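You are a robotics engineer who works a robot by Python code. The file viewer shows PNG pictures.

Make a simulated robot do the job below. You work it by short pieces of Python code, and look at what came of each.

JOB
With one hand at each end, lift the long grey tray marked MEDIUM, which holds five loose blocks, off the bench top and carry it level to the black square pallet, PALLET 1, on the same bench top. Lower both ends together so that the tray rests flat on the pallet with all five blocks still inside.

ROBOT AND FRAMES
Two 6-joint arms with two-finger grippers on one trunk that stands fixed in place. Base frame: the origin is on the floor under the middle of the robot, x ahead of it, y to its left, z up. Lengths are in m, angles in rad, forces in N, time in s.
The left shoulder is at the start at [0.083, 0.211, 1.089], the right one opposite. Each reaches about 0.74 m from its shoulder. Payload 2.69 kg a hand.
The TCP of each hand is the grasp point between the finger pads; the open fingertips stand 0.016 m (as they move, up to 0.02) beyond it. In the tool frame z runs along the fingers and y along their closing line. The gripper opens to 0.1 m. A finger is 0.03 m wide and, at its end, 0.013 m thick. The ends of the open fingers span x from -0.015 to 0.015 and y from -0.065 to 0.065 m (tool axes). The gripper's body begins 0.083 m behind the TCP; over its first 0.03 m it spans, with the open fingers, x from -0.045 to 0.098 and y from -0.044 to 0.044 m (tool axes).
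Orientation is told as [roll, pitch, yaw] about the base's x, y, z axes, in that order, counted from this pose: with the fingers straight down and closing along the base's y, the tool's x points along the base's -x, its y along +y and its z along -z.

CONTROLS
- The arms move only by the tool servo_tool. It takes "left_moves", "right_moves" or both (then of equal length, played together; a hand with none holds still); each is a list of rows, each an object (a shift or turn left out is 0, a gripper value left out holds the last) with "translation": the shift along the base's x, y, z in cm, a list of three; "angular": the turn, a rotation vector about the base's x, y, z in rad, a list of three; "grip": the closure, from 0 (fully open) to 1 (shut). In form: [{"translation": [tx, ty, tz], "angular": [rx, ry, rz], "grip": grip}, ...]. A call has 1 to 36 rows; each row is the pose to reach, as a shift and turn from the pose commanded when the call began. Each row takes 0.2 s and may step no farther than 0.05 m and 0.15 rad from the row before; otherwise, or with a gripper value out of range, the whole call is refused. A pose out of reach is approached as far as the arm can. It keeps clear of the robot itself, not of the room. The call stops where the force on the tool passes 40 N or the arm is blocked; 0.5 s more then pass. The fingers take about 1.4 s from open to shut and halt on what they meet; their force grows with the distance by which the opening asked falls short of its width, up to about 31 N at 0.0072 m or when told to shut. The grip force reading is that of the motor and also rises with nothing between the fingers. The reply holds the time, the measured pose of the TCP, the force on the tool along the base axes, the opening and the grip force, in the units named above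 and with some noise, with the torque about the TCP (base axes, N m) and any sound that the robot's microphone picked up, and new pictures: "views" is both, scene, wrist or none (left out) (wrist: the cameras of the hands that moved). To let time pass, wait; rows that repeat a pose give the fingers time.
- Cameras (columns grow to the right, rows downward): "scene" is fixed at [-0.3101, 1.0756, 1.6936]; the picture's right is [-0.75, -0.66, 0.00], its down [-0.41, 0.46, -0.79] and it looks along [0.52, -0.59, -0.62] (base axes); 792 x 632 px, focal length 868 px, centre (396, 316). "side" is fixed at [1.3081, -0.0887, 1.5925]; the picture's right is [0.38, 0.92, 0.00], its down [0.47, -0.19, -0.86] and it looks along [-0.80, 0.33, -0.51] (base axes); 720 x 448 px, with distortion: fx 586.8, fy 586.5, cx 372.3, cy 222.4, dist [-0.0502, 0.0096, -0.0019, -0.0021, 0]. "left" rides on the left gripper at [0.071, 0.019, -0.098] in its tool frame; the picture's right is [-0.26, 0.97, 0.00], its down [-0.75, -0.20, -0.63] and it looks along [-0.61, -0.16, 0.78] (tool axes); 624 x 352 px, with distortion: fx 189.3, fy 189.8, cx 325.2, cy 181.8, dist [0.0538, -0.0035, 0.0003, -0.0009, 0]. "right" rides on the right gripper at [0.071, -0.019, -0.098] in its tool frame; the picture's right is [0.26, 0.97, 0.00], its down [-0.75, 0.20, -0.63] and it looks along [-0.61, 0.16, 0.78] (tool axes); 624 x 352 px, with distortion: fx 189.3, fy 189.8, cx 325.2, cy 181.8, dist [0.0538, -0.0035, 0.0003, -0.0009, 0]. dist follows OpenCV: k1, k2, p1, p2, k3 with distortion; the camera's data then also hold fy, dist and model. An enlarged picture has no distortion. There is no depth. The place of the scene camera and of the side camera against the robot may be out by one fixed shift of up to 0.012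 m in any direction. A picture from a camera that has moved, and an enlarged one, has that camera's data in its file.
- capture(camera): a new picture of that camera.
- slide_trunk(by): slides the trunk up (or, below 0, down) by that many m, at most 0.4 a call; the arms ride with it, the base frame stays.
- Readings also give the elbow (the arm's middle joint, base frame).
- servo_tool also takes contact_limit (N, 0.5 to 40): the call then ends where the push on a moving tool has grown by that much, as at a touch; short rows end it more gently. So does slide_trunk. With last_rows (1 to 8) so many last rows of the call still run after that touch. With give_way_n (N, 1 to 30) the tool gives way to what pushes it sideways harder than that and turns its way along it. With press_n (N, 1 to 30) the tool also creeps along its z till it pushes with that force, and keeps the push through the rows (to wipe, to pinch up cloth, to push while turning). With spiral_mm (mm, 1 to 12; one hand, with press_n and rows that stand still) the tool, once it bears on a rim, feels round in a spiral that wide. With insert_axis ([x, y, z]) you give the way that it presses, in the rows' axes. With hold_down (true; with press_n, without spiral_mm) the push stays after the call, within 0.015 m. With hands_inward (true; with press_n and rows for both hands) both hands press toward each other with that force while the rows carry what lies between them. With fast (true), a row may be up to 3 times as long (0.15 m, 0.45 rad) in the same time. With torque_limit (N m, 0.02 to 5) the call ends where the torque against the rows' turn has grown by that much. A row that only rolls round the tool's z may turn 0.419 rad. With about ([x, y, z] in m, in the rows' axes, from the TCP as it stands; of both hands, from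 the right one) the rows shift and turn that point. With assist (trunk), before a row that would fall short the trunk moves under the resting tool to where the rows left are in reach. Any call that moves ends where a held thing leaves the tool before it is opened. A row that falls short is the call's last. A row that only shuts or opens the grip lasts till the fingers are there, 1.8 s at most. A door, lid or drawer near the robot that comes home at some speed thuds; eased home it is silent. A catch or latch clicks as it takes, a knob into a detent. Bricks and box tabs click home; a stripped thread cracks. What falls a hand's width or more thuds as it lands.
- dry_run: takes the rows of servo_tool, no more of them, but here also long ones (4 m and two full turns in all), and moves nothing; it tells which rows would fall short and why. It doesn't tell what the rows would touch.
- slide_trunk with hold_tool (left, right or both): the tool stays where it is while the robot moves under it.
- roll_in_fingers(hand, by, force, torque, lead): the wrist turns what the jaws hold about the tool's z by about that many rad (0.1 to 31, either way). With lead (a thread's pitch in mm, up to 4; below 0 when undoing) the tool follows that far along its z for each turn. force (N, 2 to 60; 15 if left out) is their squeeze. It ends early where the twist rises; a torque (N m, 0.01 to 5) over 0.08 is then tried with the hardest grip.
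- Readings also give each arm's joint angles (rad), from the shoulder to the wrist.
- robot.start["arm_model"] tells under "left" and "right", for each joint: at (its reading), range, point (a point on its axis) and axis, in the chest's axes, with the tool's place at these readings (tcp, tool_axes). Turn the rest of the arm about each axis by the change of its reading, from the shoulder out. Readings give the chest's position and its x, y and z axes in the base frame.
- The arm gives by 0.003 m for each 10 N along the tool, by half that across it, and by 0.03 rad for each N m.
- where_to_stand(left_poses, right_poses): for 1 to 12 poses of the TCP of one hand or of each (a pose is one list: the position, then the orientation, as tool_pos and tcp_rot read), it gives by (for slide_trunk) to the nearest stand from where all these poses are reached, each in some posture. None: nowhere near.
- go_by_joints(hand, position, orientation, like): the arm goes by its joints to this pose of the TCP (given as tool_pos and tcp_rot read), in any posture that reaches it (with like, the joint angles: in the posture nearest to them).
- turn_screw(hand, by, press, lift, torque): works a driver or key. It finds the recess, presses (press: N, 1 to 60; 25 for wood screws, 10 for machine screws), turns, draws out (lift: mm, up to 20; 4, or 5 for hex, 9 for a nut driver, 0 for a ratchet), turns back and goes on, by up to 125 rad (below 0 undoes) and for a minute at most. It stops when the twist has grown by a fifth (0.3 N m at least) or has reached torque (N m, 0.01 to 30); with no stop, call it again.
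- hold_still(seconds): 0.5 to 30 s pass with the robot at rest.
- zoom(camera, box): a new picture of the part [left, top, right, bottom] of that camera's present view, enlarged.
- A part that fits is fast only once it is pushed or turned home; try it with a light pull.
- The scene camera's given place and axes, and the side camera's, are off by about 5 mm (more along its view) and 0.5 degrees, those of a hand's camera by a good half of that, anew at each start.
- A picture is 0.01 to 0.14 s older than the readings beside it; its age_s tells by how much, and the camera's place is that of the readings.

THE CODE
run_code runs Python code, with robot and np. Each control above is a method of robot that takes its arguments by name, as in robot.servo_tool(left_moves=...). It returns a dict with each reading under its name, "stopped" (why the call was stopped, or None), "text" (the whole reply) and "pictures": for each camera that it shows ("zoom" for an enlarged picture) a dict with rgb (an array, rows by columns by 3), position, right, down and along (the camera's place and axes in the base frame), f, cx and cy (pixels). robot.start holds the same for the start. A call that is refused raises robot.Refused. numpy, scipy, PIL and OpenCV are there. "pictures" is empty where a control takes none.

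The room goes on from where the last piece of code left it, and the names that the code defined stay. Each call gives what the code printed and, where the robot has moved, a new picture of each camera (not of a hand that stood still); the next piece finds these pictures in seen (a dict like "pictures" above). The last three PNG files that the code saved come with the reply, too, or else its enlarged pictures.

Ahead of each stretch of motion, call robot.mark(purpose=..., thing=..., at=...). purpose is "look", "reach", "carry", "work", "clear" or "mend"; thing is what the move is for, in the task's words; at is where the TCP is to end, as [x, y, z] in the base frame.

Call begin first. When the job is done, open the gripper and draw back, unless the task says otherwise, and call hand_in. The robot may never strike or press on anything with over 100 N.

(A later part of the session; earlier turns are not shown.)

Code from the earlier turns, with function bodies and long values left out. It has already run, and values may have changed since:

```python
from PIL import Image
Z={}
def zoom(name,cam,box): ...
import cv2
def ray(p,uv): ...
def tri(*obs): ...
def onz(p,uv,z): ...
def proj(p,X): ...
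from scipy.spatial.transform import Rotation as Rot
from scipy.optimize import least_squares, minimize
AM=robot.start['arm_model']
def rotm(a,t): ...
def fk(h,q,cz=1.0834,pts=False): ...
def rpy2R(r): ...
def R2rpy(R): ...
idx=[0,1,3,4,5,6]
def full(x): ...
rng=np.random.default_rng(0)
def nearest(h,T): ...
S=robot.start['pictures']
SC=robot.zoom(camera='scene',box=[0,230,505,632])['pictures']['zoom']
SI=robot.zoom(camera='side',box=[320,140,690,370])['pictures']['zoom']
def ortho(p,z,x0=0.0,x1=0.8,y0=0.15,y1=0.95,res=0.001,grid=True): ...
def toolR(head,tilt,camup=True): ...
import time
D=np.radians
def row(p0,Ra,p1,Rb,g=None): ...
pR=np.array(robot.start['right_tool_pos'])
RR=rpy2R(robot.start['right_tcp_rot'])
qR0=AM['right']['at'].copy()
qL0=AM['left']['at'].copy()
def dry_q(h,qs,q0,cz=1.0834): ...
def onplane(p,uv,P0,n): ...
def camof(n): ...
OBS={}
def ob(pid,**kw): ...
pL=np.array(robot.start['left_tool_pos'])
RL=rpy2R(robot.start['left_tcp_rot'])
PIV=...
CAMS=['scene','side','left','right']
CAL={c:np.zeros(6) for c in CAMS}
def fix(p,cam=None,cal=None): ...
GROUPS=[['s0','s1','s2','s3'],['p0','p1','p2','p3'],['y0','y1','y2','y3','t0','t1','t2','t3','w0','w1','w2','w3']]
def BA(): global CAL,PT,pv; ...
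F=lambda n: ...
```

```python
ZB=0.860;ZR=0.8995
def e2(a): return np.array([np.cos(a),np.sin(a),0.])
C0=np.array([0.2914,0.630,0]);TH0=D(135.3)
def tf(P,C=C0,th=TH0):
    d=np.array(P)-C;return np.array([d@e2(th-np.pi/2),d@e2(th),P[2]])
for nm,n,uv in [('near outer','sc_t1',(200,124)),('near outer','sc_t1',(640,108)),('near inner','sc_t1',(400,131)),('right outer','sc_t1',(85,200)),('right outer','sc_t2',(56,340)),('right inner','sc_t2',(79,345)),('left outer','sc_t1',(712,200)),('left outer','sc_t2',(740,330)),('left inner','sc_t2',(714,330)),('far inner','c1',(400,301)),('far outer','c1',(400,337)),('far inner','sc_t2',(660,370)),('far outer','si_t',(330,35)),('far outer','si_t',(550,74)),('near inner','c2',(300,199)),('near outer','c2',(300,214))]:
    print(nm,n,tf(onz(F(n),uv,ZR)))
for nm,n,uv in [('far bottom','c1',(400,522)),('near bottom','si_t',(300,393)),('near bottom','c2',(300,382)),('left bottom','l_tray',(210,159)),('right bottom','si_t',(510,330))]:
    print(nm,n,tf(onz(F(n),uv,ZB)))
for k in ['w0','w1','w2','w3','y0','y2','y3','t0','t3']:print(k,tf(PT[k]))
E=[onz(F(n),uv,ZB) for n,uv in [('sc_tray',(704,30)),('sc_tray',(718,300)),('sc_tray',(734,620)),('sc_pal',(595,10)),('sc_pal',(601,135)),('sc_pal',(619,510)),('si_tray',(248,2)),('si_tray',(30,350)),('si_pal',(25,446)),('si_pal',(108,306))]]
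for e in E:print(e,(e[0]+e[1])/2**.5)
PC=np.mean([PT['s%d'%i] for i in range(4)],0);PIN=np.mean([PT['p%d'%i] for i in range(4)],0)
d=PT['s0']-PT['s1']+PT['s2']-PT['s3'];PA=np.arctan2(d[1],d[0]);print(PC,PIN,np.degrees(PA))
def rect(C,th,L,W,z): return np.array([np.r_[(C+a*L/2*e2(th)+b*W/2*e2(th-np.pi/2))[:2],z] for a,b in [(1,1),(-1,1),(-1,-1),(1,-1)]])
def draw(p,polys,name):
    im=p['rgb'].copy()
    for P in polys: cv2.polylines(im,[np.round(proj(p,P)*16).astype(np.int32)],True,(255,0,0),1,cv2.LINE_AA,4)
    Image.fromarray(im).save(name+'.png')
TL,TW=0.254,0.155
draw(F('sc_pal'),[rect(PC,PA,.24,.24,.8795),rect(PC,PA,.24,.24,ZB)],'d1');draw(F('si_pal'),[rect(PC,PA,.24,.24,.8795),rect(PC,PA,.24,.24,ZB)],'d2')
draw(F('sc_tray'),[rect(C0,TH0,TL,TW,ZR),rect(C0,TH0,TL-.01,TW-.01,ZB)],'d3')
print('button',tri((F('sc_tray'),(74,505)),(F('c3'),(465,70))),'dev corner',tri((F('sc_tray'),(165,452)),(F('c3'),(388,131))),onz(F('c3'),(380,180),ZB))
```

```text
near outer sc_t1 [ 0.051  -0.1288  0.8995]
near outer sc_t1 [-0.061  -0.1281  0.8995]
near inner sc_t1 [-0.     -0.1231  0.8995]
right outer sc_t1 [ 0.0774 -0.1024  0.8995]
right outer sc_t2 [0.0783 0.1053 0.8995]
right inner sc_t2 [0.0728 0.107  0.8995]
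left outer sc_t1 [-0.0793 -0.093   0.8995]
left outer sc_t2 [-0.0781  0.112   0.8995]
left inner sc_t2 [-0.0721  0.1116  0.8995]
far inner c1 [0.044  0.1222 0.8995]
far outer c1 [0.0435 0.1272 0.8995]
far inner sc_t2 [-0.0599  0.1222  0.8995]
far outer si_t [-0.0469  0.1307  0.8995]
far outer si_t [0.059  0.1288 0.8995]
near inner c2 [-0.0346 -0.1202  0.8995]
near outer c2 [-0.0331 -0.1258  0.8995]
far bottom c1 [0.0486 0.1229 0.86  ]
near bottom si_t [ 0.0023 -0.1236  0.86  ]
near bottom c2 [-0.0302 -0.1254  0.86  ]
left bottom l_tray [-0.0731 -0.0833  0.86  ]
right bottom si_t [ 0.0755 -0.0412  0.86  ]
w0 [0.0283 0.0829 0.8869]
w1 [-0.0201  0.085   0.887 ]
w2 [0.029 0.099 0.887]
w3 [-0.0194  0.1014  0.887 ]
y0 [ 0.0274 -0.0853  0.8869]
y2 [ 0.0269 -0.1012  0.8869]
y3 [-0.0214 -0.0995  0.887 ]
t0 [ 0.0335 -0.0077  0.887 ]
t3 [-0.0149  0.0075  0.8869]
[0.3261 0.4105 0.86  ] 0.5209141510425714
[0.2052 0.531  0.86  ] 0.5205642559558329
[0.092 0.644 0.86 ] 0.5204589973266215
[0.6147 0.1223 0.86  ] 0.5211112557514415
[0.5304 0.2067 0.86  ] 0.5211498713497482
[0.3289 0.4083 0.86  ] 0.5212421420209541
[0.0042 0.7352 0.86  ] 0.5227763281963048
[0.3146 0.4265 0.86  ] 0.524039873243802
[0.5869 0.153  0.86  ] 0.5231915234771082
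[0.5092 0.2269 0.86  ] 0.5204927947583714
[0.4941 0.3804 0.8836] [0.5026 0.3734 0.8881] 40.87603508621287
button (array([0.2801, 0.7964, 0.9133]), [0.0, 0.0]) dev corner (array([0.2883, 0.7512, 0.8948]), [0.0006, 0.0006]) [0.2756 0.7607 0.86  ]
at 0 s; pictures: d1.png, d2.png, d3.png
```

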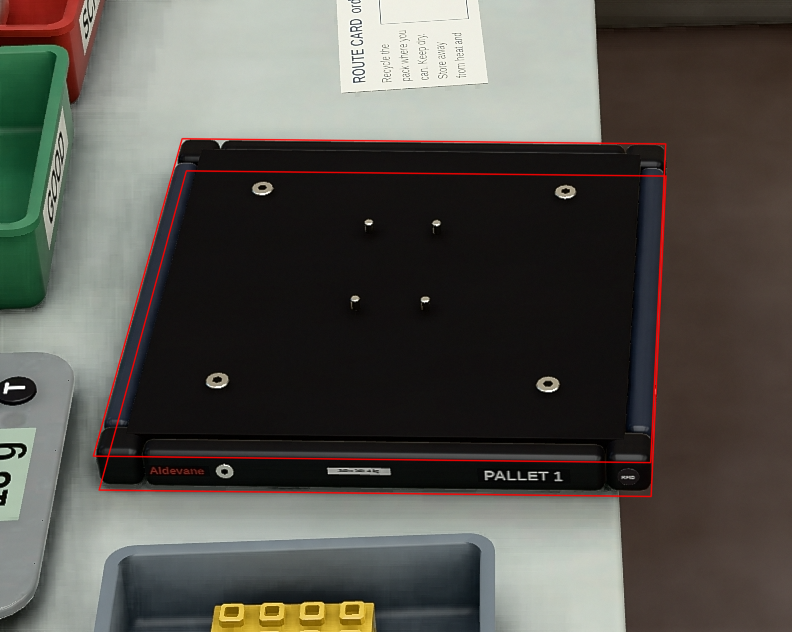

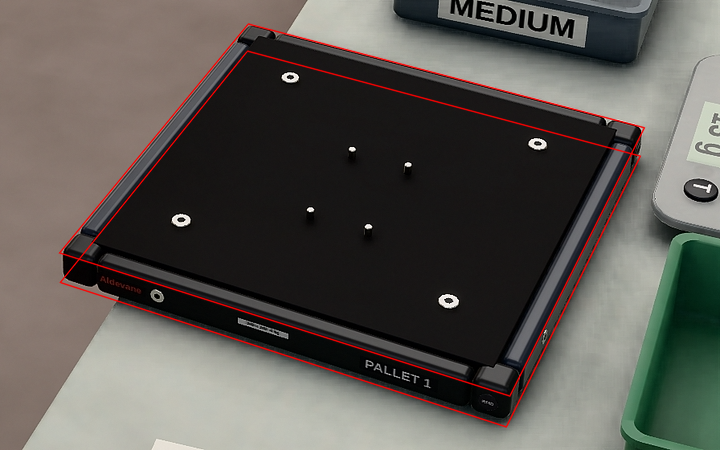

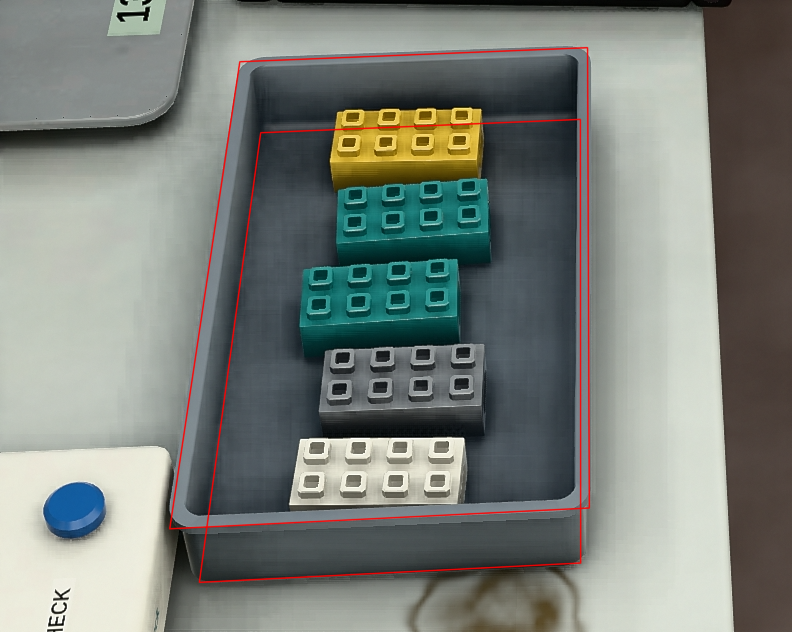

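```python
TL,TW=0.256,0.156;NE=0.5215;NV=e2(D(45));EZ=np.array([0,0,1.])
C0=C0+e2(TH0-np.pi/2)*(-0.0004);TH0=D(135.0)
def ik(h,T,R,cz,q0,lim=False):
    def f(x):
        X,Rt=fk(h,full(x),cz);return np.r_[X-T,0.3*Rot.from_matrix(Rt@R.T).as_rotvec()]
    if lim:
        lo,hi=AM[h]['range'][idx].T;s=least_squares(f,np.clip(q0[idx],lo+1e-4,hi-1e-4),bounds=(lo,hi),max_nfev=60)
    else: s=least_squares(f,q0[idx],method='lm',max_nfev=300)
    return full(s.x),np.linalg.norm(s.fun)
def ikall(h,T,R,cz,n=25):
    out=[]
    for k in range(n):
        q,e=ik(h,T,R,cz,rng.uniform(*AM[h]['range'].T),True)
        if e<1e-4 and not any(abs(q-o).max()<0.02 for o in out):out.append(q)
    return out
def wik(h,W,q0):
    def f(x):
        q=q0.copy();q[[0,1,3]]=x;return fk(h,q,0,True)[2][5]-W
    s=least_squares(f,q0[[0,1,3]],method='lm');return s.x,np.linalg.norm(s.fun)
q2min=lambda q1:np.interp(q1,[.7,.9,1.1,1.3,1.5,1.6,1.7,1.9,2.2,2.5],[-.22,-.26,-.26,-.28,-.24,-.22,-.18,-.08,.12,.18])
def world(C,th,v): return np.array(C)+v[0]*e2(th-np.pi/2)+v[1]*e2(th)+v[2]*EZ
def rpose(C,th,dl,g=(0.067,-0.120,0.020),el=7):
    z=e2(th+dl)*np.cos(D(el))-EZ*np.sin(D(el));x=e2(th+dl+np.pi/2)
    return world(C,th,g),np.stack([x,np.cross(z,x),z],1)
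PCOR=rect(PC,PA,.24,.24,ZB)[2];print(PCOR)
def pick(th,ov,clr=0.006):
    # right wall passes the pallet corner by clr; far right floor corner lies ov inside the bench edge
    C=PCOR-(0.075+clr)*e2(th-np.pi/2);c=world(C,th,(0.075,0.125,0))
    return C+e2(th)*(NE+ov-c@NV)/(e2(th)@NV)
def rbest(T,R):
    W=T-0.205*R[:,2];out=[]
    for cz in np.arange(0.60,1.06,0.01):
        x,e=wik('right',W-[0,0,cz],np.array([1.6,-.1,0,.9,0,0,0]))
        if e<1e-4 and x[2]>0.25:out.append((x[1]-q2min(x[0]),cz,x))
    if not out:return None
    b=max(out,key=lambda o:o[0]);ok=[o[1] for o in out if o[0]>0.01]
    return round(b[0],3),round(b[1],2),(round(min(ok),2),round(max(ok),2)) if ok else None
np.set_printoptions(legacy='1.25',precision=4,suppress=True)
for dl in (10,20,30):
  for th in (85,92,100):
    for ov in (0.05,0.06,0.07):
        C=pick(D(th),ov);T,R=rpose(C,D(th),D(dl));print('pick',dl,th,ov,C[:2],T[:2],rbest(T,R))
PR=e2(PA-np.pi/2)
def pal_clear(T,R):
    P=[T+a*R[:,0]+b*R[:,2] for a in(-.015,.015) for b in np.linspace(-.08,.0195,12)]
    return min(max(abs((p-PC)@PR),abs((p-PC)@e2(PA)))-.12 for p in P)
for dl in (10,20,30):
  for th in (65,70,75,80):
    for sh in (0.02,0.028):
        C=np.r_[(PC+sh*PR)[:2],0.888];T,R=rpose(C,D(th),D(dl));print('final',dl,th,sh,T[:2],round(pal_clear(T,R),4),rbest(T,R))
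```

```text
[0.3249 0.3926 0.86  ]
pick 10 85 0.05 [0.241  0.3636] [0.2973 0.2382] (-0.205, 0.6, None)
pick 10 85 0.06 [0.2422 0.3766] [0.2985 0.2512] (-0.232, 0.6, None)
pick 10 85 0.07 [0.2433 0.3896] [0.2996 0.2642] (-0.26, 0.6, None)
pick 10 92 0.05 [0.2448 0.3653] [0.3159 0.2477] (-0.174, 0.6, None)
pick 10 92 0.06 [0.2443 0.38  ] [0.3154 0.2624] (-0.212, 0.61, None)
pick 10 92 0.07 [0.2438 0.3946] [0.3149 0.277 ] (-0.248, 0.61, None)
pick 10 100 0.05 [0.2459 0.374 ] [0.3327 0.2675] (-0.198, 0.63, None)
pick 10 100 0.06 [0.2429 0.3912] [0.3297 0.2847] (-0.241, 0.64, None)
pick 10 100 0.07 [0.2398 0.4084] [0.3267 0.3018] (-0.283, 0.66, None)
pick 20 85 0.05 [0.241  0.3636] [0.2973 0.2382] (-0.169, 0.6, None)
pick 20 85 0.06 [0.2422 0.3766] [0.2985 0.2512] (-0.198, 0.6, None)
pick 20 85 0.07 [0.2433 0.3896] [0.2996 0.2642] (-0.228, 0.61, None)
pick 20 92 0.05 [0.2448 0.3653] [0.3159 0.2477] (-0.167, 0.62, None)
pick 20 92 0.06 [0.2443 0.38  ] [0.3154 0.2624] (-0.202, 0.63, None)
pick 20 92 0.07 [0.2438 0.3946] [0.3149 0.277 ] (-0.237, 0.64, None)
pick 20 100 0.05 [0.2459 0.374 ] [0.3327 0.2675] (-0.204, 0.7, None)
pick 20 100 0.06 [0.2429 0.3912] [0.3297 0.2847] (-0.244, 0.72, None)
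pick 20 100 0.07 [0.2398 0.4084] [0.3267 0.3018] (-0.285, 0.73, None)
pick 30 85 0.05 [0.241  0.3636] [0.2973 0.2382] (-0.162, 0.61, None)
pick 30 85 0.06 [0.2422 0.3766] [0.2985 0.2512] (-0.192, 0.62, None)
pick 30 85 0.07 [0.2433 0.3896] [0.2996 0.2642] (-0.222, 0.63, None)
pick 30 92 0.05 [0.2448 0.3653] [0.3159 0.2477] (-0.177, 0.67, None)
pick 30 92 0.06 [0.2443 0.38  ] [0.3154 0.2624] (-0.211, 0.68, None)
pick 30 92 0.07 [0.2438 0.3946] [0.3149 0.277 ] (-0.244, 0.7, None)
pick 30 100 0.05 [0.2459 0.374 ] [0.3327 0.2675] (-0.225, 0.76, None)
pick 30 100 0.06 [0.2429 0.3912] [0.3297 0.2847] (-0.264, 0.79, None)
pick 30 100 0.07 [0.2398 0.4084] [0.3267 0.3018] (-0.303, 0.82, None)
final 10 65 0.02 [0.5172 0.2282] -0.0131 (-0.043, 0.71, None)
final 10 65 0.028 [0.5225 0.2222] -0.0051 (-0.025, 0.71, None)
final 10 70 0.02 [0.5291 0.2296] -0.0069 (-0.021, 0.74, None)
final 10 70 0.028 [0.5344 0.2236] 0.0011 (-0.005, 0.75, None)
final 10 75 0.02 [0.5409 0.232 ] -0.0015 (-0.009, 0.79, None)
final 10 75 0.028 [0.5461 0.226 ] 0.0065 (0.006, 0.79, None)
final 10 80 0.02 [0.5524 0.2355] 0.0032 (-0.018, 0.86, None)
final 10 80 0.028 [0.5576 0.2294] 0.0112 (-0.007, 0.86, None)
final 20 65 0.02 [0.5172 0.2282] -0.014 (-0.01, 0.76, None)
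final 20 65 0.028 [0.5225 0.2222] -0.006 (0.007, 0.76, None)
final 20 70 0.02 [0.5291 0.2296] -0.0075 (-0.001, 0.8, None)
final 20 70 0.028 [0.5344 0.2236] 0.0005 (0.015, 0.8, (0.79, 0.81))
final 20 75 0.02 [0.5409 0.232 ] -0.0017 (-0.018, 0.88, None)
final 20 75 0.028 [0.5461 0.226 ] 0.0063 (-0.009, 0.89, None)
final 20 80 0.02 [0.5524 0.2355] 0.0034 None
final 20 80 0.028 [0.5576 0.2294] 0.0114 None
final 30 65 0.02 [0.5172 0.2282] -0.0143 (0.001, 0.81, None)
final 30 65 0.028 [0.5225 0.2222] -0.0063 (0.016, 0.81, (0.8, 0.82))
final 30 70 0.02 [0.5291 0.2296] -0.0074 None
final 30 70 0.028 [0.5344 0.2236] 0.0006 None
final 30 75 0.02 [0.5409 0.232 ] -0.0012 None
final 30 75 0.028 [0.5461 0.226 ] 0.0068 None
final 30 80 0.02 [0.5524 0.2355] 0.0043 None
final 30 80 0.028 [0.5576 0.2294] 0.0123 None
at 0 s; pictures: none, as the robot has not moved
```

```python
C=pick(D(92),0.045);T,R=rpose(C,D(92),D(20))
sols=ikall('right',T,R,0.72)
for q in sols:print(q,q[1]-q2min(q[0]),fk('right',q,0.72,True)[2][3:6].ravel())
def rbest(T,R,seeds):
    res=[]
    for q0 in seeds:
        out=[];q=q0
        for cz in np.arange(0.56,1.0,0.02):
            q1,e=ik('right',T,R,cz,q)
            if e<1e-4 and q1[3]>0.2:q=q1;out.append((q[1]-q2min(q[0]),cz,q))
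        if not out:res.append(None);continue
        b=max(out,key=lambda o:o[0]);ok=[o[1] for o in out if o[0]>0.005]
        res.append((round(b[0],3),round(b[1],2),(round(min(ok),2),round(max(ok),2)) if ok else None))
    return res
seeds=sols[:]
t=time.time()
for dl in (10,20,30):
  for th in (84,90,96):
    for ov in (0.04,0.05):
        C=pick(D(th),ov);T,R=rpose(C,D(th),D(dl));print('pick',dl,th,ov,T[:2],rbest(T,R,seeds))
for dl in (10,20,30):
  for th in (70,75,80):
    for sh in (0.026,):
        C=np.r_[(PC+sh*PR)[:2],0.888];T,R=rpose(C,D(th),D(dl));print('final',dl,th,sh,T[:2],round(pal_clear(T,R),4),rbest(T,R,seeds))
print(time.time()-t)
```

```text
[ 1.4536 -0.3763  0.      1.707   1.283  -1.4975  1.4807] -0.1270227439151094 [ 0.3156 -0.0358  0.684   0.338  -0.003   0.7537  0.3924  0.0518  0.905 ]
[ 1.5042 -0.2851  0.      1.1902 -1.6991  1.3789 -2.126 ] -0.045881265073434485 [ 0.3307 -0.0526  0.7011  0.3793 -0.0077  0.7465  0.3924  0.0518  0.905 ]
pick 10 84 0.04 [0.2931 0.2246] [(-0.061, 0.56, None), (0.033, 0.6, (0.56, 0.66))]
pick 10 84 0.05 [0.2945 0.2374] [(-0.098, 0.56, None), (0.0, 0.6, None)]
pick 10 90 0.04 [0.3109 0.2302] [(-0.021, 0.58, None), (0.029, 0.64, (0.58, 0.68))]
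pick 10 90 0.05 [0.3109 0.2443] [(-0.062, 0.58, None), (-0.007, 0.64, None)]
pick 10 96 0.04 [0.3268 0.2404] [(-0.01, 0.6, None), (0.007, 0.66, (0.66, 0.66))]
pick 10 96 0.05 [0.3251 0.2563] [(-0.054, 0.6, None), (-0.033, 0.66, None)]
pick 20 84 0.04 [0.2931 0.2246] [(-0.005, 0.56, None), (0.022, 0.64, (0.58, 0.66))]
pick 20 84 0.05 [0.2945 0.2374] [(-0.041, 0.58, None), (-0.009, 0.64, None)]
pick 20 90 0.04 [0.3109 0.2302] [(0.016, 0.58, (0.58, 0.62)), (0.01, 0.66, (0.64, 0.68))]
pick 20 90 0.05 [0.3109 0.2443] [(-0.024, 0.6, None), (-0.023, 0.66, None)]
pick 20 96 0.04 [0.3268 0.2404] [(0.01, 0.62, (0.62, 0.64)), (-0.019, 0.68, None)]
pick 20 96 0.05 [0.3251 0.2563] [(-0.034, 0.62, None), (-0.057, 0.7, None)]
pick 30 84 0.04 [0.2931 0.2246] [(0.025, 0.58, (0.56, 0.62)), (-0.002, 0.66, None)]
pick 30 84 0.05 [0.2945 0.2374] [(-0.011, 0.6, None), (-0.03, 0.66, None)]
pick 30 90 0.04 [0.3109 0.2302] [(0.027, 0.62, (0.6, 0.66)), (-0.02, 0.68, None)]
pick 30 90 0.05 [0.3109 0.2443] [(-0.011, 0.62, None), (-0.053, 0.68, None)]
pick 30 96 0.04 [0.3268 0.2404] [(0.006, 0.68, (0.68, 0.68)), (-0.054, 0.72, None)]
pick 30 96 0.05 [0.3251 0.2563] [(-0.037, 0.68, None), (-0.089, 0.74, None)]
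final 10 70 0.026 [0.5331 0.2251] -0.0009 [(0.064, 0.72, (0.66, 0.8)), (0.144, 0.76, (0.68, 0.96))]
final 10 75 0.026 [0.5448 0.2275] 0.0045 [(0.089, 0.76, (0.7, 0.9)), (0.127, 0.8, (0.76, 0.98))]
final 10 80 0.026 [0.5563 0.2309] 0.0092 [(0.099, 0.82, (0.78, 0.98)), (0.074, 0.92, (0.92, 0.92))]
final 20 70 0.026 [0.5331 0.2251] -0.0015 [(0.11, 0.78, (0.72, 0.92)), (0.124, 0.82, (0.76, 0.98))]
final 20 75 0.026 [0.5448 0.2275] 0.0043 [(0.114, 0.84, (0.8, 0.98)), None]
final 20 80 0.026 [0.5563 0.2309] 0.0094 [None, None]
final 30 70 0.026 [0.5331 0.2251] -0.0014 [(0.117, 0.86, (0.84, 0.98)), None]
final 30 75 0.026 [0.5448 0.2275] 0.0048 [None, None]
final 30 80 0.026 [0.5563 0.2309] 0.0103 [None, None]
9.015925168991089
at 0 s; pictures: none, as the robot has not moved
```

```python
def lpose(C,th,tilt,pitch=0,g=(0.044,0.1237,0.029)):
    R=toolR(th-np.pi/2,D(tilt));R=rotm(e2(th-np.pi/2),-D(pitch))@R
    return world(C,th,g),R
def segs(h,q,cz):
    X,R,P=fk(h,q,cz,True)
    m=AM[h];Rr=np.eye(3);ax=[]
    for i in range(7):
        a=m['axis'][i]/(np.linalg.norm(m['axis'][i])+1e-12);ax.append(Rr@a)
        if i!=2:Rr=Rr@rotm(a,q[i]-m['at'][i])
    Ew=P[4]+ax[4]*((P[5]-P[4])@ax[4])
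    return [('sh',P[0],P[1],.06),('up',P[1],P[3],.052),('elb',P[3],P[4],.055),('fore',P[4],Ew,.045),('wr',Ew,P[5],.045),('hand',P[5],X-0.11*R[:,2],.045),('cam',X+R@[.075,.019*(1 if h=='left' else -1),-.105],X+R@[.04,0,-.12],.022)]
def boxdist(P,C,th,L,W,z0,z1):
    d=P-C;a=np.abs(d@e2(th))-L/2;b=np.abs(d@e2(th-np.pi/2))-W/2;c=np.abs(P[:,2]-(z0+z1)/2)-(z1-z0)/2
    Q=np.stack([a,b,c],1);return np.linalg.norm(np.maximum(Q,0),axis=1)+np.minimum(Q.max(1),0)
def clear(h,q,cz,C,th):
    o={'tray':(9,''),'bench':(9,'')}
    for n,a,b,r in segs(h,q,cz):
        P=a+np.linspace(0,1,15)[:,None]*(b-a)
        o['tray']=min(o['tray'],(round(boxdist(P,C,th,TL,TW,C[2],C[2]+.04).min()-r,3),n))
        o['bench']=min(o['bench'],(round(boxdist(P,NV*(NE+.3),D(135),2.5,.6,0.2,ZB).min()-r,3),n))
    return o
C0[2]=ZB
CP=pick(D(88),0.04);CF=np.r_[(PC+0.026*PR)[:2],0.888]
for tilt in (30,45,55):
    for nm,C,th,cz in [('start',C0,TH0,0.9),('pick',CP,D(88),0.67),('final',CF,D(76),0.92)]:
        T,R=lpose(C,th,tilt)
        for q in ikall('left',T,R,cz,20):print(tilt,nm,q,clear('left',q,cz,C,th))
```

```text
30 pick [ 0.3476  2.3677  0.      0.7984 -0.8407  1.9233 -0.4888] {'tray': (0.039, 'hand'), 'bench': (0.081, 'hand')}
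30 final [ 1.3697  1.0923  0.      0.4654 -2.3389  1.715  -0.7436] {'tray': (0.039, 'hand'), 'bench': (0.07, 'elb')}
30 final [ 1.2839  0.9533  0.      0.9512  0.8534 -1.8962  2.8159] {'tray': (0.032, 'elb'), 'bench': (0.037, 'elb')}
45 pick [ 0.955   2.094   0.      1.0822 -1.2208  1.9049 -0.2362] {'tray': (0.022, 'hand'), 'bench': (0.066, 'elb')}
45 final [ 1.0326  1.1902  0.      0.8125 -1.9106  1.5107 -0.5956] {'tray': (0.022, 'hand'), 'bench': (0.019, 'elb')}
55 final [ 0.8337  1.2444  0.      0.9577 -1.6789  1.2843 -0.5688] {'tray': (0.007, 'hand'), 'bench': (-0.001, 'elb')}
55 final [-0.845   2.5035  0.      1.2652  0.8301  0.6213 -1.6348] {'tray': (0.007, 'hand'), 'bench': (0.075, 'hand')}
at 0 s; pictures: none, as the robot has not moved
```

```python
def scanL(C,th,tilt,pitch,czs,q0,g=(0.044,0.1237,0.029)):
    T,R=lpose(C,th,tilt,pitch,g);out=[]
    for cz in czs:
        q,e=ik('left',T,R,cz,q0)
        if e<1e-4 and q[3]>0.15: out.append((cz,q))
    return out
for tilt in (30,40,50):
  for pitch in (-10,0,10):
    print('--',tilt,pitch)
    for nm,C,th,czs,q0 in [('start',C0,TH0,(.8,.9,.96,1.02,1.08),[1.0,1.9,0,.6,-1.5,1.5,0]),('pick',CP,D(88),(.63,.67),[.95,2.1,0,1.0,-1.2,1.9,-.2]),('final',CF,D(76),(.88,.96),[1.1,1.2,0,.8,-1.9,1.5,-.6])]:
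        for cz,q in scanL(C,th,tilt,pitch,czs,np.array(q0)):print(nm,cz,q[idx].round(2),clear('left',q,cz,C,th))
```

```text
-- 30 -10
pick 0.63 [ 0.18  2.52  0.61 -0.79  1.92 -0.68] {'tray': (0.034, 'elb'), 'bench': (0.082, 'hand')}
pick 0.67 [ 0.46  2.38  0.96 -0.99  1.85 -0.48] {'tray': (0.038, 'hand'), 'bench': (0.082, 'hand')}
final 0.88 [ 1.41  1.09  0.63 -2.46  1.76 -0.73] {'tray': (0.038, 'hand'), 'bench': (0.04, 'elb')}
final 0.96 [ 1.09  1.1   0.86 -2.27  1.66 -0.62] {'tray': (0.038, 'hand'), 'bench': (0.053, 'elb')}
-- 30 0
pick 0.63 [-0.07  2.51  0.28 -0.57  2.11 -0.74] {'tray': (0.002, 'elb'), 'bench': (0.081, 'hand')}
pick 0.67 [ 0.35  2.37  0.8  -0.84  1.92 -0.49] {'tray': (0.039, 'hand'), 'bench': (0.081, 'hand')}
final 0.96 [ 1.2   1.09  0.6  -2.23  1.68 -0.69] {'tray': (0.039, 'hand'), 'bench': (0.073, 'elb')}
-- 30 10
pick 0.67 [ 0.22  2.35  0.64 -0.68  2.01 -0.49] {'tray': (0.031, 'elb'), 'bench': (0.078, 'hand')}
-- 40 -10
pick 0.63 [ 0.47  2.41  0.85 -0.9   1.79 -0.53] {'tray': (0.027, 'hand'), 'bench': (0.074, 'hand')}
pick 0.67 [ 0.78  2.22  1.12 -1.17  1.83 -0.35] {'tray': (0.027, 'hand'), 'bench': (0.074, 'hand')}
final 0.88 [ 1.21  1.17  0.82 -2.18  1.64 -0.64] {'tray': (0.027, 'hand'), 'bench': (0.009, 'elb')}
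final 0.96 [ 0.92  1.17  1.   -2.04  1.48 -0.57] {'tray': (0.027, 'hand'), 'bench': (0.035, 'elb')}
-- 40 0
pick 0.63 [ 0.35  2.4   0.69 -0.75  1.87 -0.52] {'tray': (0.028, 'hand'), 'bench': (0.072, 'hand')}
pick 0.67 [ 0.7   2.22  0.99 -1.04  1.86 -0.33] {'tray': (0.028, 'hand'), 'bench': (0.072, 'hand')}
final 0.88 [ 1.31  1.15  0.59 -2.15  1.66 -0.68] {'tray': (0.028, 'hand'), 'bench': (0.027, 'elb')}
final 0.96 [ 0.99  1.15  0.81 -1.96  1.52 -0.61] {'tray': (0.028, 'hand'), 'bench': (0.044, 'elb')}
-- 40 10
pick 0.63 [ 0.22  2.39  0.53 -0.58  1.96 -0.5 ] {'tray': (0.028, 'hand'), 'bench': (0.069, 'hand')}
pick 0.67 [ 0.63  2.2   0.88 -0.92  1.9  -0.29] {'tray': (0.028, 'hand'), 'bench': (0.069, 'hand')}
final 0.88 [ 1.49  1.14  0.24 -2.2   1.65 -0.78] {'tray': (0.028, 'hand'), 'bench': (0.059, 'elb')}
final 0.96 [ 1.08  1.13  0.58 -1.92  1.57 -0.66] {'tray': (0.028, 'hand'), 'bench': (0.057, 'elb')}
-- 50 -10
pick 0.63 [ 0.78  2.27  1.04 -1.08  1.73 -0.4 ] {'tray': (0.014, 'hand'), 'bench': (0.065, 'hand')}
final 0.88 [ 1.02  1.24  0.96 -1.93  1.44 -0.59] {'tray': (0.014, 'hand'), 'bench': (-0.011, 'elb')}
final 0.96 [ 0.75  1.23  1.09 -1.83  1.25 -0.56] {'tray': (0.014, 'hand'), 'bench': (0.023, 'elb')}
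-- 50 0
pick 0.63 [ 0.71  2.26  0.93 -0.96  1.76 -0.35] {'tray': (0.015, 'hand'), 'bench': (0.062, 'hand')}
final 0.88 [ 1.09  1.22  0.8  -1.87  1.5  -0.59] {'tray': (0.015, 'hand'), 'bench': (-0.005, 'elb')}
final 0.96 [ 0.8   1.21  0.95 -1.74  1.31 -0.58] {'tray': (0.015, 'hand'), 'bench': (0.025, 'elb')}
-- 50 10
pick 0.63 [ 0.65  2.24  0.83 -0.85  1.8  -0.29] {'tray': (0.014, 'hand'), 'bench': (0.058, 'hand')}
final 0.88 [ 1.17  1.2   0.62 -1.83  1.55 -0.6 ] {'tray': (0.014, 'hand'), 'bench': (0.004, 'elb')}
final 0.96 [ 0.86  1.18  0.79 -1.66  1.38 -0.59] {'tray': (0.014, 'hand'), 'bench': (0.027, 'elb')}
at 0 s; pictures: none, as the robot has not moved
```

```python
t=time.time()
for tilt in (30,37,45):
    T,R=lpose(C0,TH0,tilt)
    for cz in (.8,.83,.86,.89,.92,.95,1.0,1.05,1.1,1.15,1.2):
        for q in ikall('left',T,R,cz,14):print(tilt,cz,q[idx].round(2),clear('left',q,cz,C0,TH0))
print(time.time()-t)
```

```text
30 0.83 [ 1.29  1.86  0.25 -2.49  1.68 -0.59] {'tray': (0.039, 'hand'), 'bench': (0.07, 'elb')}
30 1.15 [-0.82  1.73  1.32  1.84 -0.38 -2.78] {'tray': (0.039, 'hand'), 'bench': (0.079, 'hand')}
30 1.15 [-0.63  1.52  0.83 -0.92  0.65 -0.4 ] {'tray': (0.039, 'hand'), 'bench': (0.079, 'hand')}
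30 1.2 [-0.54  1.44  1.25  1.44 -0.56 -2.74] {'tray': (0.039, 'hand'), 'bench': (0.079, 'hand')}
30 1.2 [-0.41  1.35  0.7  -1.15  0.69 -0.44] {'tray': (0.039, 'hand'), 'bench': (0.079, 'hand')}
37 1.15 [-1.    1.7   1.42  1.19 -0.1  -2.13] {'tray': (0.032, 'hand'), 'bench': (0.072, 'hand')}
37 1.15 [-0.79  1.53  0.99 -0.69  0.39 -0.51] {'tray': (0.032, 'hand'), 'bench': (0.072, 'hand')}
37 1.2 [-0.65  1.41  1.33  1.17 -0.37 -2.47] {'tray': (0.032, 'hand'), 'bench': (0.072, 'hand')}
37 1.2 [-0.54  1.34  0.83 -1.02  0.47 -0.47] {'tray': (0.032, 'hand'), 'bench': (0.072, 'hand')}
45 1.2 [-0.62  1.29  0.95 -0.82  0.24 -0.65] {'tray': (0.022, 'hand'), 'bench': (0.062, 'hand')}
45 1.2 [-0.68  1.3   1.32  0.65 -0.21 -2.06] {'tray': (0.022, 'hand'), 'bench': (0.062, 'hand')}
10.731550455093384
at 0 s; pictures: none, as the robot has not moved
```

```python
def jac(h,q,cz=1.0):
    X,R=fk(h,q,cz);J=[]
    for i in idx:
        q2=q.copy();q2[i]+=1e-5;X2,R2=fk(h,q2,cz);J.append(np.r_[X2-X,0.3*Rot.from_matrix(R2@R.T).as_rotvec()]/1e-5)
    return np.array(J).T
smin=lambda h,q:np.linalg.svd(jac(h,q))[1][-1]
t=time.time()
for tilt in (25,32,40,48):
  for pitch in (-10,0,10):
    T,R=lpose(C0,TH0,tilt,pitch)
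    for cz in np.arange(0.72,0.92,0.015):
        for q0 in ([0.6,2.05,0,.4,-1.8,1.7,-.3],):
            q,e=ik('left',T,R,cz,np.array(q0),True)
            if e<2e-4:print(tilt,pitch,round(cz,3),q[idx].round(2),round(smin('left',q),4),clear('left',q,cz,C0,TH0))
print(time.time()-t,smin('right',qR0),smin('left',qL0))
```

```text
25 -10 0.825 [ 1.41  1.8   0.36 -2.8   1.75 -0.62] 0.0119 {'tray': (0.042, 'hand'), 'bench': (0.065, 'elb')}
25 -10 0.84 [ 1.    1.85  0.38 -2.39  1.71 -0.54] 0.0103 {'tray': (0.042, 'hand'), 'bench': (0.075, 'elb')}
25 0 0.87 [ 0.96  1.85  0.19 -2.23  1.65 -0.58] 0.0054 {'tray': (0.044, 'hand'), 'bench': (0.084, 'hand')}
32 -10 0.795 [-0.22  2.1   0.14 -1.08  1.5  -0.59] 0.0038 {'tray': (0.036, 'hand'), 'bench': (0.076, 'hand')}
32 0 0.81 [ 1.61  1.84  0.27 -2.79  1.71 -0.62] 0.008 {'tray': (0.037, 'hand'), 'bench': (0.061, 'elb')}
32 0 0.825 [ 0.93  1.91  0.27 -2.11  1.64 -0.54] 0.0044 {'tray': (0.037, 'hand'), 'bench': (0.072, 'elb')}
32 10 0.855 [ 0.74  1.9   0.07 -1.81  1.6  -0.6 ] 0.002 {'tray': (0.037, 'hand'), 'bench': (0.076, 'hand')}
40 -10 0.75 [ 0.02  2.14  0.17 -1.24  1.46 -0.6 ] 0.0057 {'tray': (0.027, 'hand'), 'bench': (0.067, 'hand')}
40 0 0.78 [ 0.8   1.99  0.31 -1.89  1.57 -0.51] 0.0 {'tray': (0.028, 'hand'), 'bench': (0.062, 'elb')}
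40 10 0.795 [ 1.32  1.92  0.21 -2.31  1.63 -0.54] 0.004 {'tray': (0.028, 'hand'), 'bench': (0.055, 'elb')}
48 -10 0.72 [ 0.57  2.1   0.38 -1.69  1.44 -0.52] 0.0086 {'tray': (0.016, 'hand'), 'bench': (0.056, 'hand')}
48 0 0.735 [ 0.62  2.07  0.29 -1.64  1.47 -0.5 ] 0.0052 {'tray': (0.018, 'hand'), 'bench': (0.058, 'hand')}
48 10 0.75 [ 0.65  2.03  0.18 -1.56  1.5  -0.5 ] 0.0023 {'tray': (0.017, 'hand'), 'bench': (0.056, 'hand')}
2.9986116886138916 0.0039248212781317245 0.06090108207522542
at 0 s; pictures: none, as the robot has not moved
```

```python
def lpose(C,th,tilt,pitch=0,g=(0.054,0.1237,0.024)):
    # g: middle of the pads' tip edge on the wall; pitch: lean about the tool's x, + = wrist outward
    R=toolR(th-np.pi/2,D(tilt));R=rotm(R[:,0],-D(pitch))@R
    return world(C,th,g)-0.0125*R[:,2],R
T,R=lpose(CP,D(90),45,10);print(T,R[:,2])
for tilt in (44,50):
 for pitch in (-8,0,10,18):
  for thf in (75,80):
    T,R=lpose(CF,D(thf),tilt,pitch);o=[]
    for cz in (.78,.82,.86,.9,.94,.98):
        q,e=ik('left',T,R,cz,np.array([-0.7,2.5,0,.8,0.3,1.0,-1.2]))
        if e<1e-4 and q[3]>0.1:o.append((cz,q[idx].round(2)))
    print(tilt,pitch,thf);[print('    ',*a) for a in o]
```

```text
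[0.2876 0.476  0.8927] [ 0.6964 -0.1736 -0.6964]
44 -8 75
     0.82 [-0.94  2.66  0.53  0.34  1.12 -0.94]
     0.86 [-0.84  2.61  0.85  0.29  0.89 -1.01]
     0.9 [-0.83  2.59  1.03  0.33  0.72 -1.1 ]
     0.94 [-0.86  2.58  1.18  0.45  0.58 -1.25]
     0.98 [-0.92  2.6   1.3   0.69  0.45 -1.49]
44 -8 80
     0.82 [-0.8   2.62  0.71  0.18  1.   -0.84]
     0.86 [-0.75  2.58  0.94  0.15  0.8  -0.88]
     0.9 [-0.75  2.56  1.1   0.18  0.64 -0.95]
     0.94 [-0.8   2.54  1.24  0.29  0.49 -1.08]
     0.98 [-0.86  2.56  1.37  0.57  0.35 -1.36]
44 0 75
     0.86 [-1.15  2.65  0.42  0.58  1.24 -1.06]
     0.9 [-1.01  2.61  0.8   0.54  0.99 -1.2 ]
     0.94 [-1.01  2.6   0.97  0.61  0.84 -1.33]
     0.98 [-1.05  2.61  1.1   0.74  0.74 -1.49]
44 0 80
     0.86 [-0.91  2.59  0.73  0.39  1.03 -1.02]
     0.9 [-0.88  2.56  0.95  0.4   0.86 -1.11]
     0.94 [-0.9   2.55  1.1   0.49  0.72 -1.24]
     0.98 [-0.96  2.56  1.22  0.67  0.61 -1.42]
44 10 75
     0.98 [-1.4   2.67  0.61  0.92  1.19 -1.4 ]
44 10 80
     0.9 [-1.3   2.62  0.41  0.76  1.31 -1.13]
     0.94 [-1.17  2.6   0.76  0.73  1.09 -1.3 ]
     0.98 [-1.19  2.6   0.91  0.81  0.98 -1.43]
44 18 75
44 18 80
50 -8 75
     0.78 [-0.92  2.64  0.47  0.4   1.14 -0.94]
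     0.82 [-0.76  2.59  0.85  0.32  0.87 -1.03]
     0.86 [-0.74  2.55  1.05  0.35  0.69 -1.12]
     0.9 [-0.75  2.53  1.21  0.45  0.55 -1.27]
     0.94 [-0.8   2.53  1.36  0.71  0.42 -1.53]
     0.98 [-0.87  2.59  1.49  1.18  0.35 -1.97]
50 -8 80
     0.78 [-0.74  2.61  0.69  0.21  0.98 -0.85]
     0.82 [-0.66  2.55  0.95  0.16  0.78 -0.89]
     0.86 [-0.65  2.51  1.12  0.17  0.61 -0.95]
     0.9 [-0.68  2.49  1.27  0.27  0.46 -1.08]
     0.94 [-0.73  2.49  1.42  0.55  0.31 -1.38]
     0.98 [-0.79  2.58  1.6   1.42  0.21 -2.16]
50 0 75
     0.82 [-1.08  2.62  0.43  0.62  1.22 -1.07]
     0.86 [-0.91  2.57  0.83  0.55  0.96 -1.22]
     0.9 [-0.9   2.55  1.02  0.62  0.81 -1.36]
     0.94 [-0.93  2.55  1.16  0.76  0.71 -1.53]
     0.98 [-1.    2.58  1.26  0.97  0.64 -1.75]
50 0 80
     0.82 [-0.83  2.57  0.75  0.41  1.01 -1.03]
     0.86 [-0.78  2.52  0.98  0.41  0.82 -1.12]
     0.9 [-0.79  2.5   1.14  0.48  0.68 -1.26]
     0.94 [-0.84  2.5   1.27  0.66  0.56 -1.46]
     0.98 [-0.91  2.53  1.39  0.96  0.49 -1.75]
50 10 75
     0.94 [-1.24  2.61  0.75  0.91  1.13 -1.48]
     0.98 [-1.27  2.63  0.88  1.01  1.05 -1.62]
50 10 80
     0.86 [-1.13  2.58  0.55  0.73  1.23 -1.18]
     0.9 [-1.04  2.55  0.84  0.72  1.05 -1.34]
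     0.94 [-1.06  2.55  0.99  0.81  0.94 -1.48]
     0.98 [-1.12  2.57  1.09  0.95  0.87 -1.64]
50 18 75
50 18 80
     0.98 [-1.43  2.63  0.68  1.09  1.24 -1.52]
at 0 s; pictures: none, as the robot has not moved
```

```python
from scipy.interpolate import PchipInterpolator, CubicSpline
GL=np.array([0.054,0.1237,0.024])
def CfromG(G,th): return np.r_[G[:2],ZB]-GL[0]*e2(th-np.pi/2)-GL[1]*e2(th)
def outline(C,th,L=.25,W=.15):
    P=rect(C,th,L,W,C[2]);return np.concatenate([P[i]+np.linspace(0,1,120)[:,None]*(P[(i+1)%4]-P[i]) for i in range(4)])
DEV=world(C0,TH0,(0.082+.1,0.088+.1,0))
def obst(C,th): return boxdist(outline(C,th),PC,PA,.24,.24,.8,.9).min(),boxdist(outline(C,th,TL,TW),DEV,TH0,.2,.2,.8,.9).min()
THP=D(88);CP=pick(THP,0.04)
G0=world(C0,TH0,GL);GP=world(CP,THP,GL);print(G0,GP)
def band(T,R,q0,czs):
    o=[]
    for cz in czs:
        q,e=ik('left',T,R,cz,q0)
        if e<1e-5 and q[3]>0.17 and abs(q[5])<1.98 and np.linalg.det(jac('left',q))*SG>0:o.append((cz,q,smin('left',q)))
    return o
qq,_=ik('left',*lpose(CP,THP,50),0.63,np.array([.7,2.26,0,.93,-.96,1.76,-.35]));SG=np.sign(np.linalg.det(jac('left',qq)))
for tilt,pitch in ((50,0),(50,-8)):
  print(tilt,pitch)
  for G,th in [(G0,135),((.243,.73),128),((.245,.70),119),((.247,.67),110),((.255,.64),101),((.28,.64),94),((.265,.60),97),((.285,.60),92),((.29,.56),90),((.295,.52),88),(GP,88)]:
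    C=CfromG(np.array(G),D(th));T,R=lpose(C,D(th),tilt,pitch)
    o=band(T,R,np.array([0.3,2.2,0,.45,-1.,1.7,-.4]),np.arange(.55,.80,.005))
    if o:
        b=max(o,key=lambda a:a[2]);print(np.array(G)[:2],th,np.round(obst(C,D(th)),3),'cz',round(o[0][0],3),round(o[-1][0],3),'best',round(b[0],3),b[1][idx].round(2),round(b[2],4),clear('left',b[1],b[0],C,D(th)))
    else:print(G,th,np.round(obst(C,D(th)),3),None)
```

```text
[0.2418 0.7554 0.884 ] [0.3006 0.4719 0.884 ]
50 0
[0.2418 0.7554] 135 [0.071 0.004] cz 0.725 0.73 best 0.725 [ 0.45  2.1   0.23 -1.45  1.43 -0.53] 0.006 {'tray': (0.018, 'hand'), 'bench': (0.058, 'hand')}
[0.243 0.73 ] 128 [0.059 0.021] cz 0.71 0.715 best 0.71 [ 0.51  2.13  0.25 -1.42  1.52 -0.61] 0.0077 {'tray': (0.018, 'hand'), 'bench': (0.058, 'hand')}
[0.245 0.7  ] 119 [0.037 0.041] cz 0.695 0.71 best 0.7 [ 0.62  2.14  0.29 -1.42  1.63 -0.69] 0.0095 {'tray': (0.018, 'hand'), 'bench': (0.058, 'hand')}
[0.247 0.67 ] 110 [0.021 0.07 ] cz 0.69 0.7 best 0.695 [ 0.74  2.13  0.34 -1.45  1.74 -0.75] 0.0111 {'tray': (0.018, 'hand'), 'bench': (0.058, 'hand')}
[0.255 0.64 ] 101 [0.007 0.102] cz 0.685 0.695 best 0.69 [ 0.72  2.13  0.36 -1.33  1.81 -0.82] 0.0124 {'tray': (0.018, 'hand'), 'bench': (0.058, 'hand')}
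[0.28 0.64] 94 [0.007 0.105] cz 0.71 0.715 best 0.715 [ 0.66  2.06  0.33 -1.25  1.81 -0.93] 0.0079 {'tray': (0.018, 'hand'), 'bench': (0.048, 'fore')}
[0.265 0.6  ] 97 [0.013 0.143] cz 0.655 0.68 best 0.665 [ 0.64  2.19  0.44 -1.17  1.84 -0.74] 0.0195 {'tray': (0.018, 'hand'), 'bench': (0.058, 'hand')}
[0.285 0.6  ] 92 [0.012 0.145] cz 0.67 0.695 best 0.68 [ 0.55  2.15  0.42 -1.07  1.82 -0.81] 0.0163 {'tray': (0.018, 'hand'), 'bench': (0.055, 'fore')}
[0.29 0.56] 90 [0.014 0.186] cz 0.635 0.675 best 0.655 [ 0.55  2.21  0.54 -0.99  1.82 -0.7 ] 0.0252 {'tray': (0.018, 'hand'), 'bench': (0.058, 'hand')}
[0.295 0.52 ] 88 [0.013 0.225] cz 0.61 0.665 best 0.64 [ 0.61  2.24  0.69 -0.95  1.81 -0.57] 0.0344 {'tray': (0.018, 'hand'), 'bench': (0.058, 'hand')}
[0.3006 0.4719] 88 [0.006 0.273] cz 0.575 0.66 best 0.625 [ 0.63  2.3   0.87 -0.89  1.75 -0.39] 0.0469 {'tray': (0.018, 'hand'), 'bench': (0.065, 'hand')}
50 -8
[0.2418 0.7554] 135 [0.071 0.004] cz 0.7 0.715 best 0.71 [ 0.47  2.13  0.37 -1.6   1.4  -0.37] 0.0107 {'tray': (0.017, 'hand'), 'bench': (0.057, 'hand')}
[0.243 0.73 ] 128 [0.059 0.021] cz 0.685 0.7 best 0.69 [ 0.46  2.18  0.35 -1.49  1.47 -0.48] 0.0131 {'tray': (0.017, 'hand'), 'bench': (0.057, 'hand')}
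[0.245 0.7  ] 119 [0.037 0.041] cz 0.67 0.69 best 0.68 [ 0.63  2.18  0.43 -1.53  1.58 -0.56] 0.0156 {'tray': (0.017, 'hand'), 'bench': (0.057, 'hand')}
[0.247 0.67 ] 110 [0.021 0.07 ] cz 0.66 0.685 best 0.67 [ 0.67  2.19  0.44 -1.44  1.66 -0.65] 0.0176 {'tray': (0.017, 'hand'), 'bench': (0.057, 'hand')}
[0.255 0.64 ] 101 [0.007 0.102] cz 0.65 0.68 best 0.665 [ 0.69  2.2   0.46 -1.36  1.73 -0.72] 0.0194 {'tray': (0.017, 'hand'), 'bench': (0.057, 'hand')}
[0.28 0.64] 94 [0.007 0.105] cz 0.675 0.695 best 0.685 [ 0.64  2.13  0.43 -1.27  1.72 -0.82] 0.0148 {'tray': (0.017, 'hand'), 'bench': (0.057, 'fore')}
[0.265 0.6  ] 97 [0.013 0.143] cz 0.625 0.67 best 0.645 [ 0.65  2.25  0.55 -1.23  1.76 -0.65] 0.0269 {'tray': (0.017, 'hand'), 'bench': (0.057, 'hand')}
[0.285 0.6  ] 92 [0.012 0.145] cz 0.64 0.675 best 0.66 [ 0.64  2.19  0.55 -1.2   1.74 -0.7 ] 0.0235 {'tray': (0.017, 'hand'), 'bench': (0.057, 'hand')}
[0.29 0.56] 90 [0.014 0.186] cz 0.61 0.665 best 0.64 [ 0.62  2.25  0.66 -1.11  1.75 -0.6 ] 0.0326 {'tray': (0.017, 'hand'), 'bench': (0.057, 'hand')}
[0.295 0.52 ] 88 [0.013 0.225] cz 0.585 0.66 best 0.625 [ 0.61  2.3   0.77 -1.02  1.73 -0.5 ] 0.0417 {'tray': (0.017, 'hand'), 'bench': (0.059, 'hand')}
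[0.3006 0.4719] 88 [0.006 0.273] cz 0.56 0.66 best 0.615 [ 0.63  2.37  0.94 -0.96  1.69 -0.33] 0.0541 {'tray': (0.017, 'hand'), 'bench': (0.069, 'hand')}
at 0 s; pictures: none, as the robot has not moved
```

```python
T,R=lpose(C0,TH0,50,-8)
for cz in (.68,.70,.72,.74,.78):
    print(cz,[q[idx].round(2) for q in ikall('left',T,R,cz,20)])
CZ=1.0834
def dry_poses(h,poses,p0,Ra):
    return robot.dry_run(**{h+'_moves':[row(p0,Ra,p,R) for p,R in poses]})['text']
def jpath(h,qa,qb,n,cz): return [fk(h,qa+(qb-qa)*t,cz) for t in np.linspace(0,1,n+1)[1:]]
qS,_=ik('left',T,R,0.708,np.array([0.3,2.2,0,.45,-1.,1.7,-.4]));print(qS)
pre=jpath('left',qL0,qS,20,CZ)
print(dry_poses('left',pre,pL,RL))
for cz in np.arange(0.66,0.76,0.01):
    print(round(cz,3),dry_poses('left',pre+[(T+EZ*(CZ-(0.708+(cz-.708)*k/4)),R) for k in (1,2,3,4,4,4)],pL,RL)[:170])
# shelf edge: a line parallel to the bench edge, seen by both fixed cameras
A=[];b=[]
for n,uv in [('S_side',(625,180)),('S_side',(612,400)),('S_side',(636,30)),('S_scene',(0,103)),('S_scene',(60,20))]:
    o,d=ray(F(n),uv);m=np.cross(d,e2(D(135)));m/=np.linalg.norm(m);A.append([m@NV,m[2]]);b.append(m@o)
print('shelf n,z',np.linalg.lstsq(np.array(A),np.array(b),rcond=None)[0])
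```

```text
0.68 [array([-0.19,  2.35,  0.36,  2.15, -1.32,  2.98]), array([ 2.2 ,  1.46,  0.39, -0.28, -1.61,  2.71])]
0.7 [array([ 0.13,  2.19,  0.18, -1.26,  1.38, -0.46]), array([ 1.65,  1.61,  0.78,  0.27, -1.8 ,  2.87])]
0.72 []
0.74 []
0.78 []
[ 0.4028  2.1458  0.      0.3371 -1.5366  1.3916 -0.3875]
left hand would fall short: row 17 (row 17: joint 3 at its end (1 is at the shoulder); short by 0.038 m and 5.498 rad; another posture of the arm reaches the last pose; with assist the robot looks for a place from which the rows are in reach)
0.66 left hand would fall short: row 17, 22, 23, 24, 25, 26 (row 17: joint 3 at its end (1 is at the shoulder); short by 0.038 m and 5.498 rad; another posture of the arm reac
0.67 left hand would fall short: row 17, 23, 24, 25, 26 (row 17: joint 3 at its end (1 is at the shoulder); short by 0.038 m and 5.498 rad; another posture of the arm reaches 
0.68 left hand would fall short: row 17, 23, 24, 25, 26 (row 17: joint 3 at its end (1 is at the shoulder); short by 0.038 m and 5.498 rad; another posture of the arm reaches 
0.69 left hand would fall short: row 17 (row 17: joint 3 at its end (1 is at the shoulder); short by 0.038 m and 5.498 rad; another posture of the arm reaches the last pose; w
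0.7 left hand would fall short: row 17 (row 17: joint 3 at its end (1 is at the shoulder); short by 0.038 m and 5.498 rad; another posture of the arm reaches the last pose; w
0.71 left hand would fall short: row 17 (row 17: joint 3 at its end (1 is at the shoulder); short by 0.038 m and 5.498 rad; another posture of the arm reaches the last pose; w
0.72 left hand would fall short: row 17 (row 17: joint 3 at its end (1 is at the shoulder); short by 0.038 m and 5.498 rad; the last pose is in reach with the trunk moved by -
0.73 left hand would fall short: row 17, 23, 24, 25, 26 (row 17: joint 3 at its end (1 is at the shoulder); short by 0.038 m and 5.498 rad; the last pose is in reach with the 
0.74 left hand would fall short: row 17, 22, 23, 24, 25, 26 (row 17: joint 3 at its end (1 is at the shoulder); short by 0.038 m and 5.498 rad; the last pose is in reach with 
0.75 left hand would fall short: row 17, 21, 22, 23, 24, 25, 26 (row 17: joint 3 at its end (1 is at the shoulder); short by 0.038 m and 5.498 rad; the last pose is in reach w
shelf n,z [0.8959 1.316 ]
at 0 s; pictures: scene, side
```

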